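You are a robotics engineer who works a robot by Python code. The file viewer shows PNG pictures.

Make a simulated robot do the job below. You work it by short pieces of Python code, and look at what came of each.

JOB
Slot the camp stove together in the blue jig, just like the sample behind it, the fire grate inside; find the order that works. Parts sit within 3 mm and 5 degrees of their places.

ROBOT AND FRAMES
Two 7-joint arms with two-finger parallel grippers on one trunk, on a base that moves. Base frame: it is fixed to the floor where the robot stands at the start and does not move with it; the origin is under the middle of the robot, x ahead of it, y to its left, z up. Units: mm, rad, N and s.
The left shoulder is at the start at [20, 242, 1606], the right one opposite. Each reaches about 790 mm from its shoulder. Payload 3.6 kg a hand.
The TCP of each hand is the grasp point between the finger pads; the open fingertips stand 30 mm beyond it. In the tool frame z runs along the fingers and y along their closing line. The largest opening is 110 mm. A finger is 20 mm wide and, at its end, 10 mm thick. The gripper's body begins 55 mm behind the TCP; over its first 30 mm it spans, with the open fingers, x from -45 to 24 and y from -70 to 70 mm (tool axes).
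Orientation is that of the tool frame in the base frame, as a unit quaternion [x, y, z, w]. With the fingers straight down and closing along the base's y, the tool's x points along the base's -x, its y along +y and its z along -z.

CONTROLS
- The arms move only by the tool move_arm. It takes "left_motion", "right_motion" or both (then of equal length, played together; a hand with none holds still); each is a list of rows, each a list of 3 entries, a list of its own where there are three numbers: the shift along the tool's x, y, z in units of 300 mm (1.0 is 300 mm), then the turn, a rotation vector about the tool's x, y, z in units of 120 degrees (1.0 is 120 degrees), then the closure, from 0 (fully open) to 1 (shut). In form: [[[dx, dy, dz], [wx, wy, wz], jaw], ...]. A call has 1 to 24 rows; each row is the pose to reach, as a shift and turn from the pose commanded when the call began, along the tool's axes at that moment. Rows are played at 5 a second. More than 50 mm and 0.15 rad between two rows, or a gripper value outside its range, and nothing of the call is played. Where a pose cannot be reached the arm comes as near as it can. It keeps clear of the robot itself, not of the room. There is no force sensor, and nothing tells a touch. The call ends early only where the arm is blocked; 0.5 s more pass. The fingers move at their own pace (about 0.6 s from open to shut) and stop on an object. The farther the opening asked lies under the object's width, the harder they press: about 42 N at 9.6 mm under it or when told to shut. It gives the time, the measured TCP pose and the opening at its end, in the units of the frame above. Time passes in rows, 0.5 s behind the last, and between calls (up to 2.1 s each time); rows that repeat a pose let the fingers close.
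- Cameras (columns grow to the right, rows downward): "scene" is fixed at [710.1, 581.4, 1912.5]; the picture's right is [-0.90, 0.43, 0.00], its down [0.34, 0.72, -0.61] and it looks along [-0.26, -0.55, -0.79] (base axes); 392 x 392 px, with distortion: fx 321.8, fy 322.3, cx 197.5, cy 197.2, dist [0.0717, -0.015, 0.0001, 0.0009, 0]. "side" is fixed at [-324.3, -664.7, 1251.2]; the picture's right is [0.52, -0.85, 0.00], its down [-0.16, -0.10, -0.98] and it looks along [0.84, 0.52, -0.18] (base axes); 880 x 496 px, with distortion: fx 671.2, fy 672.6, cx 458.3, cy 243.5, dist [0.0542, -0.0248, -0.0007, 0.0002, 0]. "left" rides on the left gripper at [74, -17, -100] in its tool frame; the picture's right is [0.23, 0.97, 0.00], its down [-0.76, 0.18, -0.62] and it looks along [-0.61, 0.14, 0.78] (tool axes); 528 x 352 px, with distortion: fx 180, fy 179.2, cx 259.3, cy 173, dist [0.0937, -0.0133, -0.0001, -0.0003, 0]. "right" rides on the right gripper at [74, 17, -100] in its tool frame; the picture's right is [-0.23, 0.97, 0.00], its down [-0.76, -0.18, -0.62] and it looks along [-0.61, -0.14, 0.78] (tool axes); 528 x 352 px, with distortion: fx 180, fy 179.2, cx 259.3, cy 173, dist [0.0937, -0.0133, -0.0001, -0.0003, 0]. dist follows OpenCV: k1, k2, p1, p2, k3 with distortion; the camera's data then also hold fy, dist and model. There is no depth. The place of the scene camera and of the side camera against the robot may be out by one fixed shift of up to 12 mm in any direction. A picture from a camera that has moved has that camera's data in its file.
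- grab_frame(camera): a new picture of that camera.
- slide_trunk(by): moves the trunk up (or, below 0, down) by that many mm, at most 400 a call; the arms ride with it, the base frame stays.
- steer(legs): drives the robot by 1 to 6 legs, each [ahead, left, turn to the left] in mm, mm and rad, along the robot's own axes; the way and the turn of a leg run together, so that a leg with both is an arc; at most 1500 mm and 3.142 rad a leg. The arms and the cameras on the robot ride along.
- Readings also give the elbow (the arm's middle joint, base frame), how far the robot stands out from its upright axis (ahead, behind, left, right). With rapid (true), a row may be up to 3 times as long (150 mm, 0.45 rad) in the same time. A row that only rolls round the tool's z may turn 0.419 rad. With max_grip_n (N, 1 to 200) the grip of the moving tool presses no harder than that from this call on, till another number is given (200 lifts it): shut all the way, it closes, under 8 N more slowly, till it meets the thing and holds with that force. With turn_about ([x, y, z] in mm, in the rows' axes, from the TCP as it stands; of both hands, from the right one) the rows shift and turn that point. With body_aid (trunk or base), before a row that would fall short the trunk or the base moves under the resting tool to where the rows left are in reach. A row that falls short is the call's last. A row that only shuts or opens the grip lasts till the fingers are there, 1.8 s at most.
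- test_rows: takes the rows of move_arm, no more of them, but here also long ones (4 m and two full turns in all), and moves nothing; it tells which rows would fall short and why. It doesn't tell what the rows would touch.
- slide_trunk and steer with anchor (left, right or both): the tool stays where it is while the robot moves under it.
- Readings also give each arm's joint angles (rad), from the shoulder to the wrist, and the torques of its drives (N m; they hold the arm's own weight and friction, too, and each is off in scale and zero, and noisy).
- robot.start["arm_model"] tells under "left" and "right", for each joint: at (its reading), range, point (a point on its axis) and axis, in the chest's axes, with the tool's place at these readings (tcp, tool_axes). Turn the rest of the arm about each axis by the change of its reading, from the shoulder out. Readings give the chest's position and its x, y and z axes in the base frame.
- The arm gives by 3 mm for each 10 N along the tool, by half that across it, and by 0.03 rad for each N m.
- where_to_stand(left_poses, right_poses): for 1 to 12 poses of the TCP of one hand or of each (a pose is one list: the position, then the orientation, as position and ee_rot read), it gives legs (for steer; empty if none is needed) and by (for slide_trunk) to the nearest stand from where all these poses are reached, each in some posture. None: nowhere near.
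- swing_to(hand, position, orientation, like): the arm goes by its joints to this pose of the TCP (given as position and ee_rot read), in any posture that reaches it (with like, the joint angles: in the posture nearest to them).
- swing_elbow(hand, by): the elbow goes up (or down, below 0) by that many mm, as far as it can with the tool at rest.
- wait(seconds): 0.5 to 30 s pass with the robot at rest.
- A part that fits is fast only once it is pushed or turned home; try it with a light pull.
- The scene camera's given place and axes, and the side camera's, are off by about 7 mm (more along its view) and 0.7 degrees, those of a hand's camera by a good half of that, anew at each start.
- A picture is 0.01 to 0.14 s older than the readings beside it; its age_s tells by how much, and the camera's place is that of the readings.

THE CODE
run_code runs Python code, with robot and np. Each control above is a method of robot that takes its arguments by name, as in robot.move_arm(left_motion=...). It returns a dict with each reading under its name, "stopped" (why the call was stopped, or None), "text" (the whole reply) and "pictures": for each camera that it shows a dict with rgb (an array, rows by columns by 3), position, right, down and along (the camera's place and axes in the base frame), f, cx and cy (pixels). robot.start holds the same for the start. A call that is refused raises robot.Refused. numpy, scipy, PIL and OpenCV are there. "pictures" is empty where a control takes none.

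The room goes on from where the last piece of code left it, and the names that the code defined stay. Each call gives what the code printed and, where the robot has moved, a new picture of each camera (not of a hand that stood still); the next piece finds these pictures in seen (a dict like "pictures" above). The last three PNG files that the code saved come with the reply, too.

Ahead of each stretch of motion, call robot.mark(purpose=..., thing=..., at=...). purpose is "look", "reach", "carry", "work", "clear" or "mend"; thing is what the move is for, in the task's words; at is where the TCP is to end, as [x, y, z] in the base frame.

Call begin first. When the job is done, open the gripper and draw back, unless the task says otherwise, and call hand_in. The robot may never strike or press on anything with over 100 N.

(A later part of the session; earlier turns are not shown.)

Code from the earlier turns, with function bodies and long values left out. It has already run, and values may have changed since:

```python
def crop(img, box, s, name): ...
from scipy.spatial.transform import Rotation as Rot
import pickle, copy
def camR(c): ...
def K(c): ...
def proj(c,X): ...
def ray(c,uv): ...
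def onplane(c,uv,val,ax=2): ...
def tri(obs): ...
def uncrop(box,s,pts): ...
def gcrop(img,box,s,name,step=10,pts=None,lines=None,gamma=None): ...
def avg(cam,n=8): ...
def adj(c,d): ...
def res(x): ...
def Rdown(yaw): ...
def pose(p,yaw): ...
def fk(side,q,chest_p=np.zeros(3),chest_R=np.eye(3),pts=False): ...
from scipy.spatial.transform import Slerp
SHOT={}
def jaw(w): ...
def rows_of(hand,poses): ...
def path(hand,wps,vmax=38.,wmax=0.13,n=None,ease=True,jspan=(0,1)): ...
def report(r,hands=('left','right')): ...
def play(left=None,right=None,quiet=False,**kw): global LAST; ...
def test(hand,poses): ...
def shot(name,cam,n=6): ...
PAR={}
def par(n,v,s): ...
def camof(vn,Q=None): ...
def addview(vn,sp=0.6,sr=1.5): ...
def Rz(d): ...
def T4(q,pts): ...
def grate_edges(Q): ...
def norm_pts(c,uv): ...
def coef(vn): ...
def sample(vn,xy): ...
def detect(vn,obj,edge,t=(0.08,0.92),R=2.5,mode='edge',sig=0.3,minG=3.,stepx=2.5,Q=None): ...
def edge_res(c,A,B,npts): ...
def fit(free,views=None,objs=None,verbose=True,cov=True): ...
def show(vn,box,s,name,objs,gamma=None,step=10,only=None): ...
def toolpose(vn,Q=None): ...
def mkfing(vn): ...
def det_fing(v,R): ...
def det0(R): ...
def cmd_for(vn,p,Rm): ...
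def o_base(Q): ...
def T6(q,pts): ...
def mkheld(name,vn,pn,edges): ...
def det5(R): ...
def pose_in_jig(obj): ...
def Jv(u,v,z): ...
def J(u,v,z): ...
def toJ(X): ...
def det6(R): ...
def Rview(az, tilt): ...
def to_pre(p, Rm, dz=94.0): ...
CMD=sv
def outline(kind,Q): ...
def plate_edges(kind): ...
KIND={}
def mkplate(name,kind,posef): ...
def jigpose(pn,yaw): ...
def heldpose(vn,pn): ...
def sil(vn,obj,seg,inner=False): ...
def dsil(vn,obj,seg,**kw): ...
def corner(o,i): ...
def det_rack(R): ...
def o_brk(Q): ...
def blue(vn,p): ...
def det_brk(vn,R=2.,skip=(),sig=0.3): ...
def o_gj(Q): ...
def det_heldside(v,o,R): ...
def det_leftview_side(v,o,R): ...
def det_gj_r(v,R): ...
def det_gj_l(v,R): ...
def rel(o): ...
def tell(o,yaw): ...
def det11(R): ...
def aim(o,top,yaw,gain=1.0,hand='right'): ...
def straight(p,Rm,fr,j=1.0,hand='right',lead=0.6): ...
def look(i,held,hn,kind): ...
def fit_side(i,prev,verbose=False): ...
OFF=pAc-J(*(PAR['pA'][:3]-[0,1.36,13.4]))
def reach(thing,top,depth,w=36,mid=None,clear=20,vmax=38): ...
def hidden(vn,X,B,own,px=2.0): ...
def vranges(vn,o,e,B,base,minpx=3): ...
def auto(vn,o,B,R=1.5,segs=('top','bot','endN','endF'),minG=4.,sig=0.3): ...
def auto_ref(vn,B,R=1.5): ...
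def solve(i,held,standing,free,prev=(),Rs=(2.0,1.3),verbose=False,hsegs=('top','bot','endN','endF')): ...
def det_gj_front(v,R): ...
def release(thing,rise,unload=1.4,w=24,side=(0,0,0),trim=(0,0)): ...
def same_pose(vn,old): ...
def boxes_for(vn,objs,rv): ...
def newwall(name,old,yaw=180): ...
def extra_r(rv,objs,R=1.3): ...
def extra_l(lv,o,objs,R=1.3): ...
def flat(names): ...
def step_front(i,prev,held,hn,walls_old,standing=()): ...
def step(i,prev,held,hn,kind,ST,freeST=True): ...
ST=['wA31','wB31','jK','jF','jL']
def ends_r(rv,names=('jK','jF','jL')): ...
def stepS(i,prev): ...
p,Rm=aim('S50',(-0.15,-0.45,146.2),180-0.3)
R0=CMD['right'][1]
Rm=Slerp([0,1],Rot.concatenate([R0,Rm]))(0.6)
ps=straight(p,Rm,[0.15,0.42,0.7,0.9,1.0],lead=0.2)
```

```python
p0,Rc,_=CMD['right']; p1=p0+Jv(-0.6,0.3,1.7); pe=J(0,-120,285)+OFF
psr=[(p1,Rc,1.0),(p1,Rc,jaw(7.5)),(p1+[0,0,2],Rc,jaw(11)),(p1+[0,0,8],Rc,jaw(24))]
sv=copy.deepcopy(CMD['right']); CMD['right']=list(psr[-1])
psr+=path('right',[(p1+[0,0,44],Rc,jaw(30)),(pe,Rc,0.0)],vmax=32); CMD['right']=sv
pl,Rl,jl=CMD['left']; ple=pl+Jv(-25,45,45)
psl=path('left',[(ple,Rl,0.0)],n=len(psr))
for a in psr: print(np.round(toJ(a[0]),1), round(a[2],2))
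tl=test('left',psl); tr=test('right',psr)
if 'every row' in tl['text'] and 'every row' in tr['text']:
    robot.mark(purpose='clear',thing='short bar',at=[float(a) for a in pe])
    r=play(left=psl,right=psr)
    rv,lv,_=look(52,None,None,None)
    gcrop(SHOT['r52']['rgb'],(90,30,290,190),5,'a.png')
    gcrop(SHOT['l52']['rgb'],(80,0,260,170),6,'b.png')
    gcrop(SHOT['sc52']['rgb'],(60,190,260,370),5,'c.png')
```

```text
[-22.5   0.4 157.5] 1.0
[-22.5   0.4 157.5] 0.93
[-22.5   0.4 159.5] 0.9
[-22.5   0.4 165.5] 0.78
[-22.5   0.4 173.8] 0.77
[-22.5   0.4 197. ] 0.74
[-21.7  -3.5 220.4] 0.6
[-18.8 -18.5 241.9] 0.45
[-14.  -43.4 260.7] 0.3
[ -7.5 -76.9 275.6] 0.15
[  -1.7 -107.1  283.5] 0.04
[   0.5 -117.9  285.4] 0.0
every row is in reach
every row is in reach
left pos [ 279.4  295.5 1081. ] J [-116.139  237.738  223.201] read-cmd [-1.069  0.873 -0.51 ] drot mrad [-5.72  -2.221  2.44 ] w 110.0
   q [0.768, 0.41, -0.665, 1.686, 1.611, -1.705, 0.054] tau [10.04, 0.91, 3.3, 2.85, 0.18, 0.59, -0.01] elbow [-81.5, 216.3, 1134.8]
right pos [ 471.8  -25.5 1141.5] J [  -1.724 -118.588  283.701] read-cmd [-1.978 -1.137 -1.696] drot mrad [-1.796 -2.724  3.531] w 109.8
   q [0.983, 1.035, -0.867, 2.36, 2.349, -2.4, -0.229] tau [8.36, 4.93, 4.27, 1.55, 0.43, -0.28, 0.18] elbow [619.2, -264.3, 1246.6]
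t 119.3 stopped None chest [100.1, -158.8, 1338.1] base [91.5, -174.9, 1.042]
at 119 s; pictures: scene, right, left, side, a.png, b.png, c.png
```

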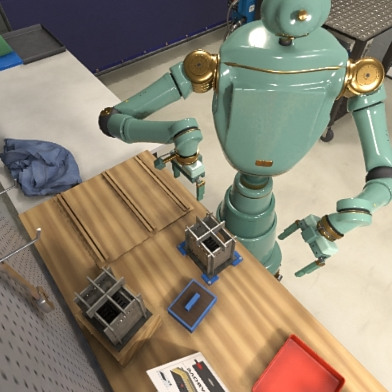

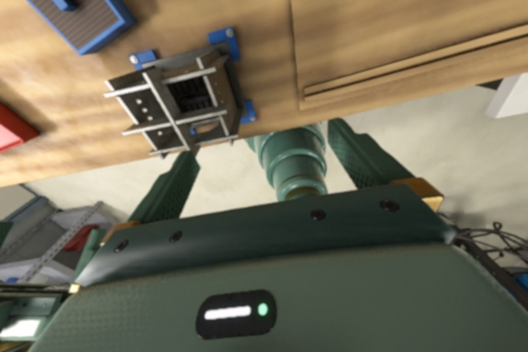

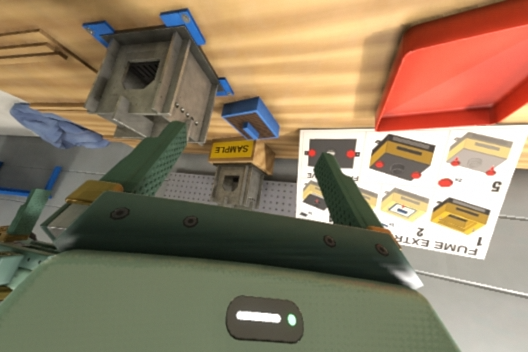

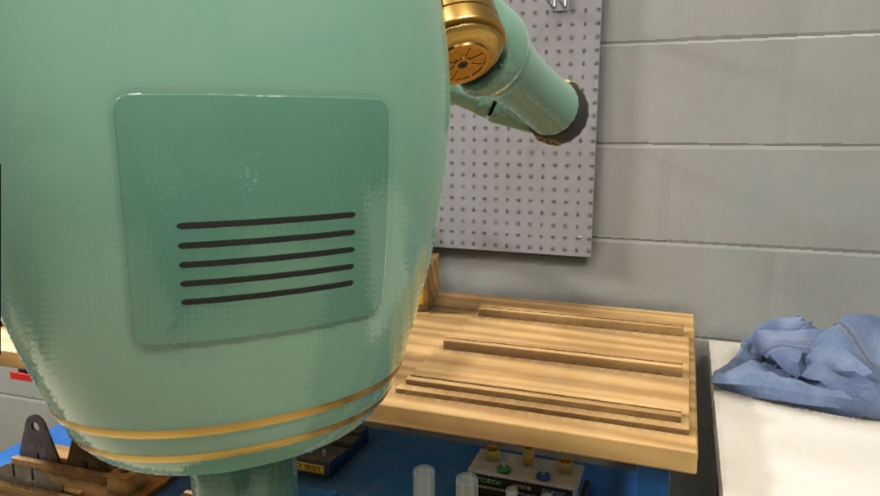

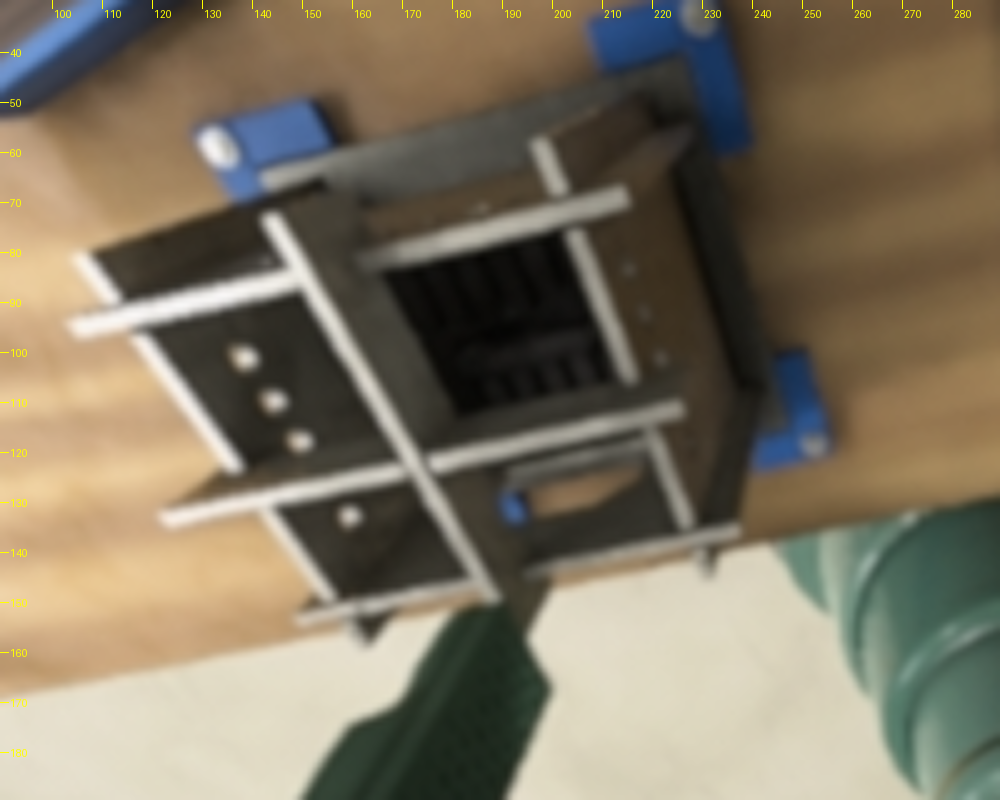

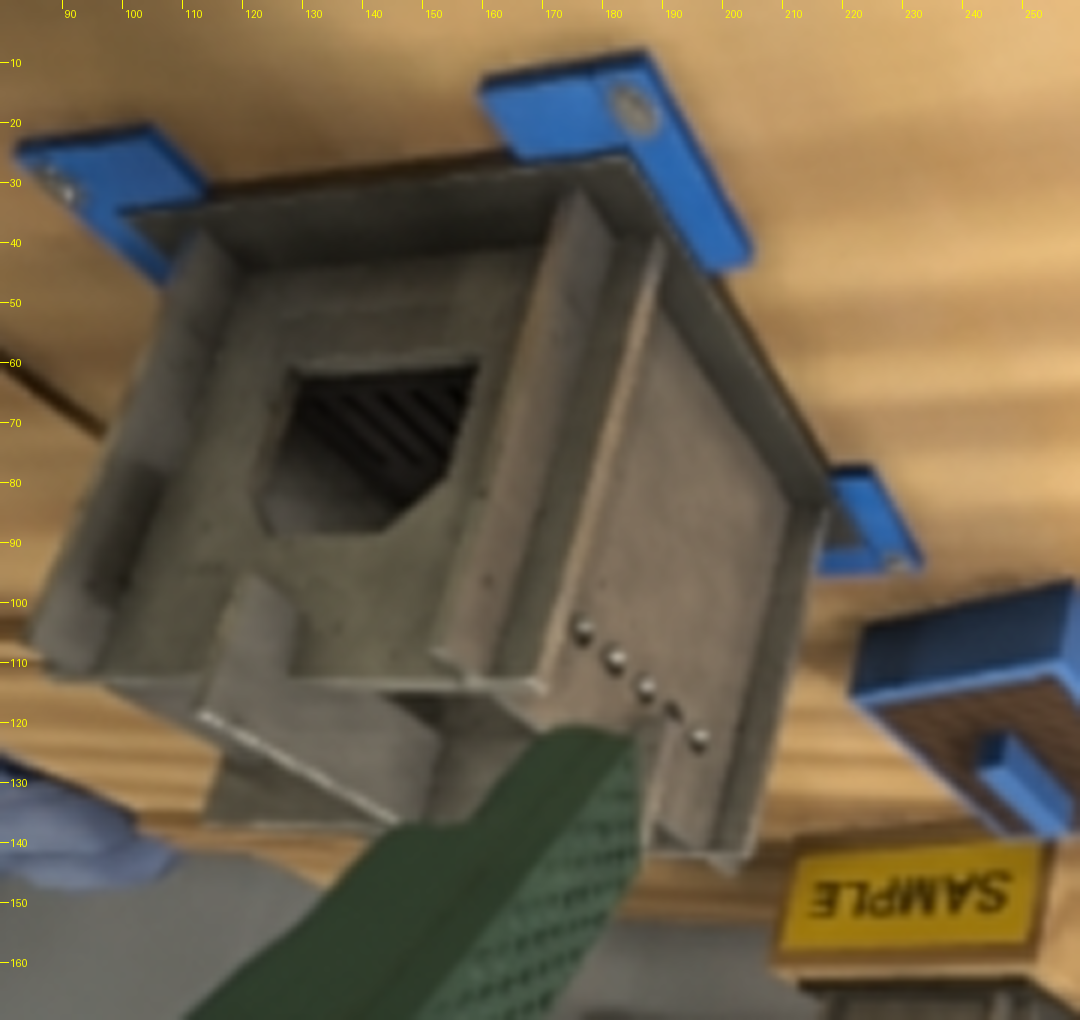

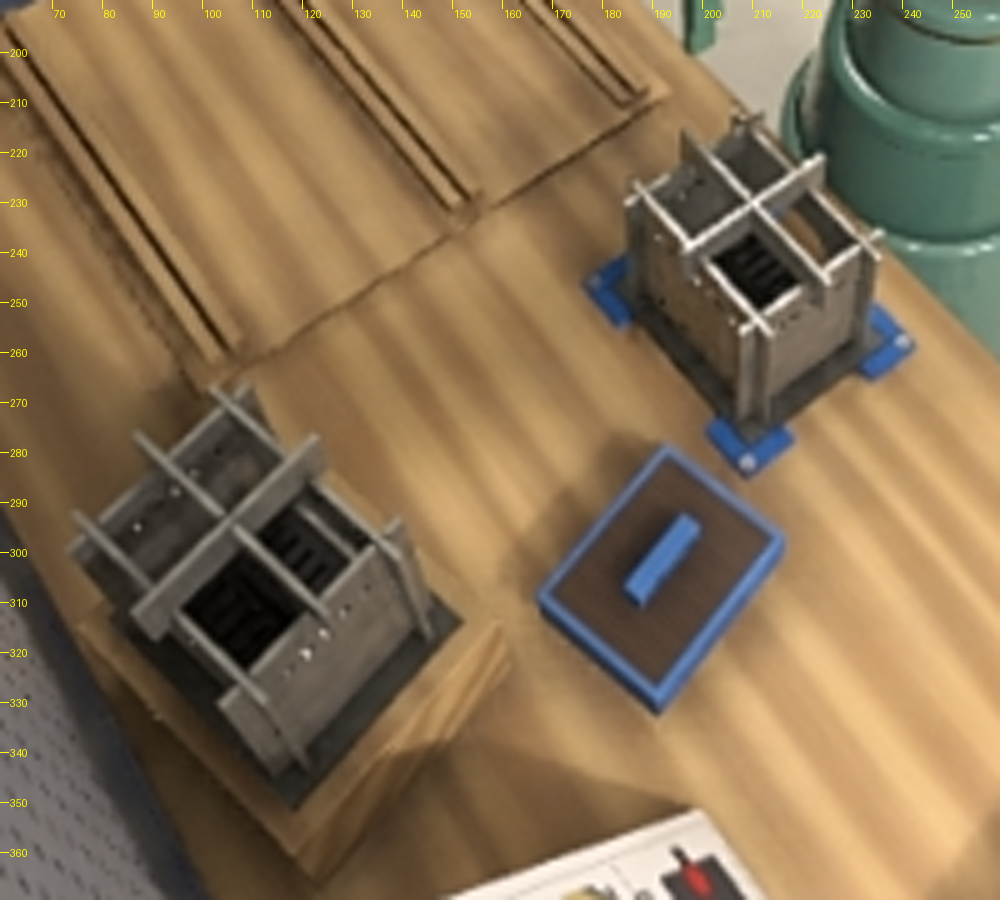

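```python
par('jS',[0,0,148,0,0,0],[1.5,1.5,2,5,15,10]); mkplate('jS','short',jigpose('jS',180))
AL=ST+['jS']
for o in ST: par(o,PAR[o],[1.5,1.5,1.5,8,8,8])
solve(52,None,AL,[],Rs=(2.5,)); solve(52,None,AL,AL,Rs=(1.5,1.2))
for o in AL: tell(o,180 if KIND[o] in('side','short') else 90)
show('r52',(90,30,290,190),5,'a.png',AL)
gcrop(SHOT['l52']['rgb'],(195,135,285,215),10,'b.png')
```

```text
wA31 top [ -0.17  60.46 130.23] bottom [-0.74 60.26  0.09] rot mrad (u,v,z) [-1.5  4.4 -8.9]
wB31 top [ -0.5  -60.05 130.03] bottom [ -1.24 -59.76  -0.11] rot mrad (u,v,z) [ 2.2  5.7 -3.6]
jK top [ 45.32  -1.29 131.66] bottom [45.89 -1.15  1.75] rot mrad (u,v,z) [ 1.1 -4.4 -0.1]
jF top [-45.26   1.08 130.15] bottom [-45.28   1.38   0.24] rot mrad (u,v,z) [ 2.3  0.1 -0.5]
jL top [ -0.13  -0.61 148.37] bottom [  0.02  -0.67 118.37] rot mrad (u,v,z) [-2.  -5.   0.2]
jS top [ -0.14  -0.18 147.92] bottom [  0.    -0.27 118.24] rot mrad (u,v,z) [-2.8 -4.8 -9.9]
at 119 s; pictures: a.png, b.png
```

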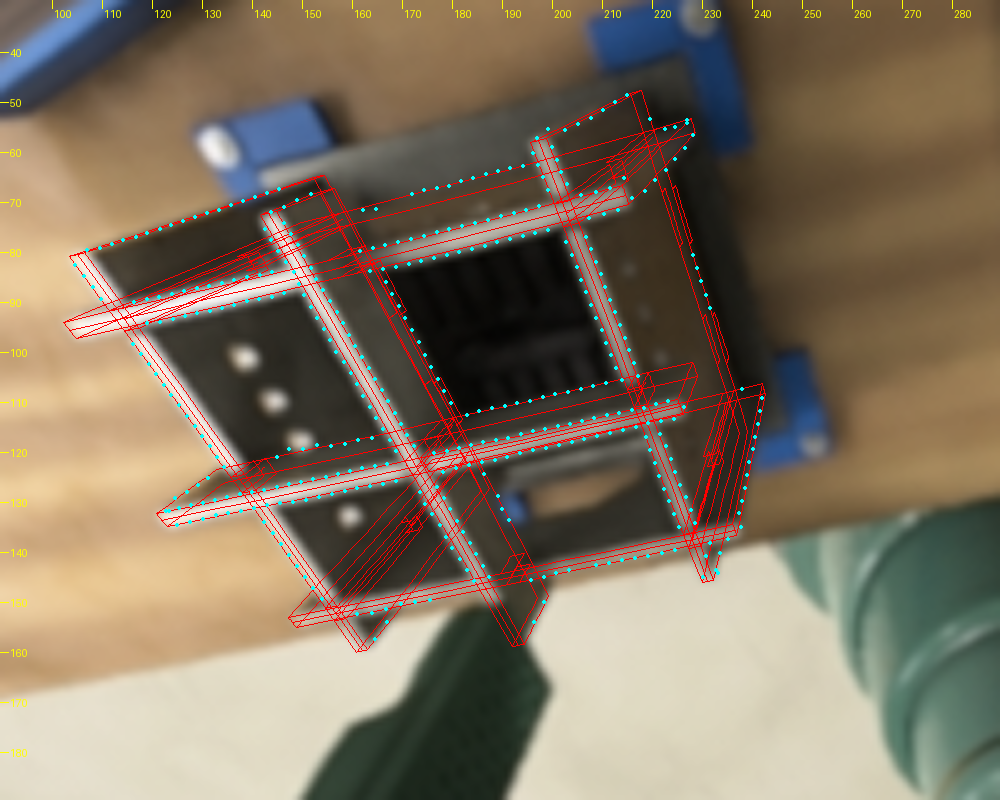

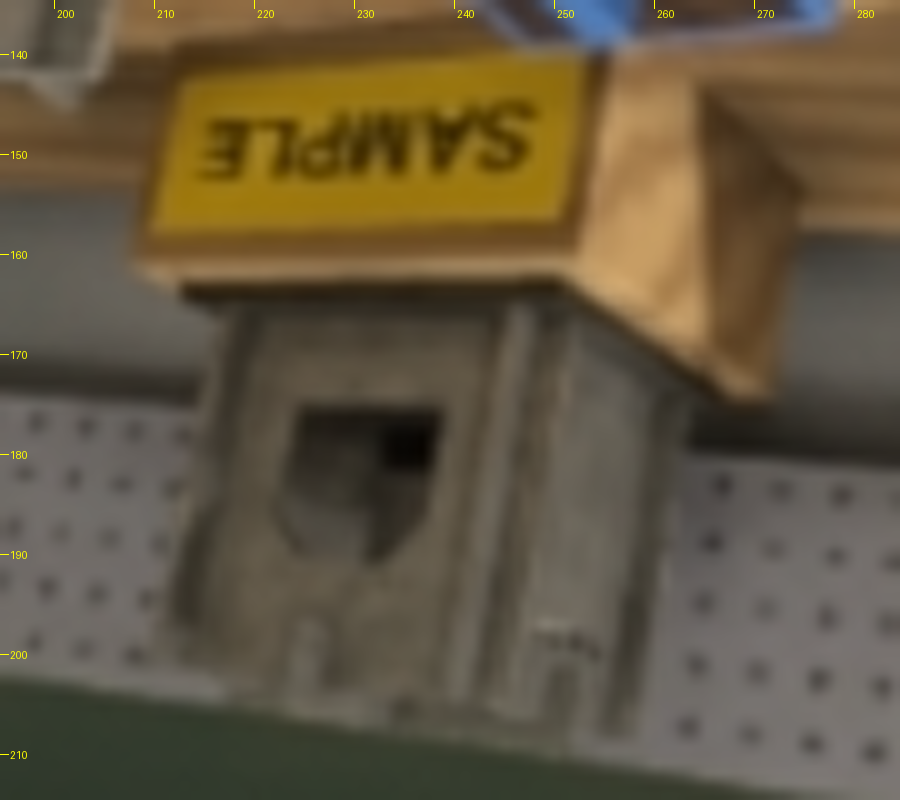

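Request:
hand_in()

```text
Handed in.
```

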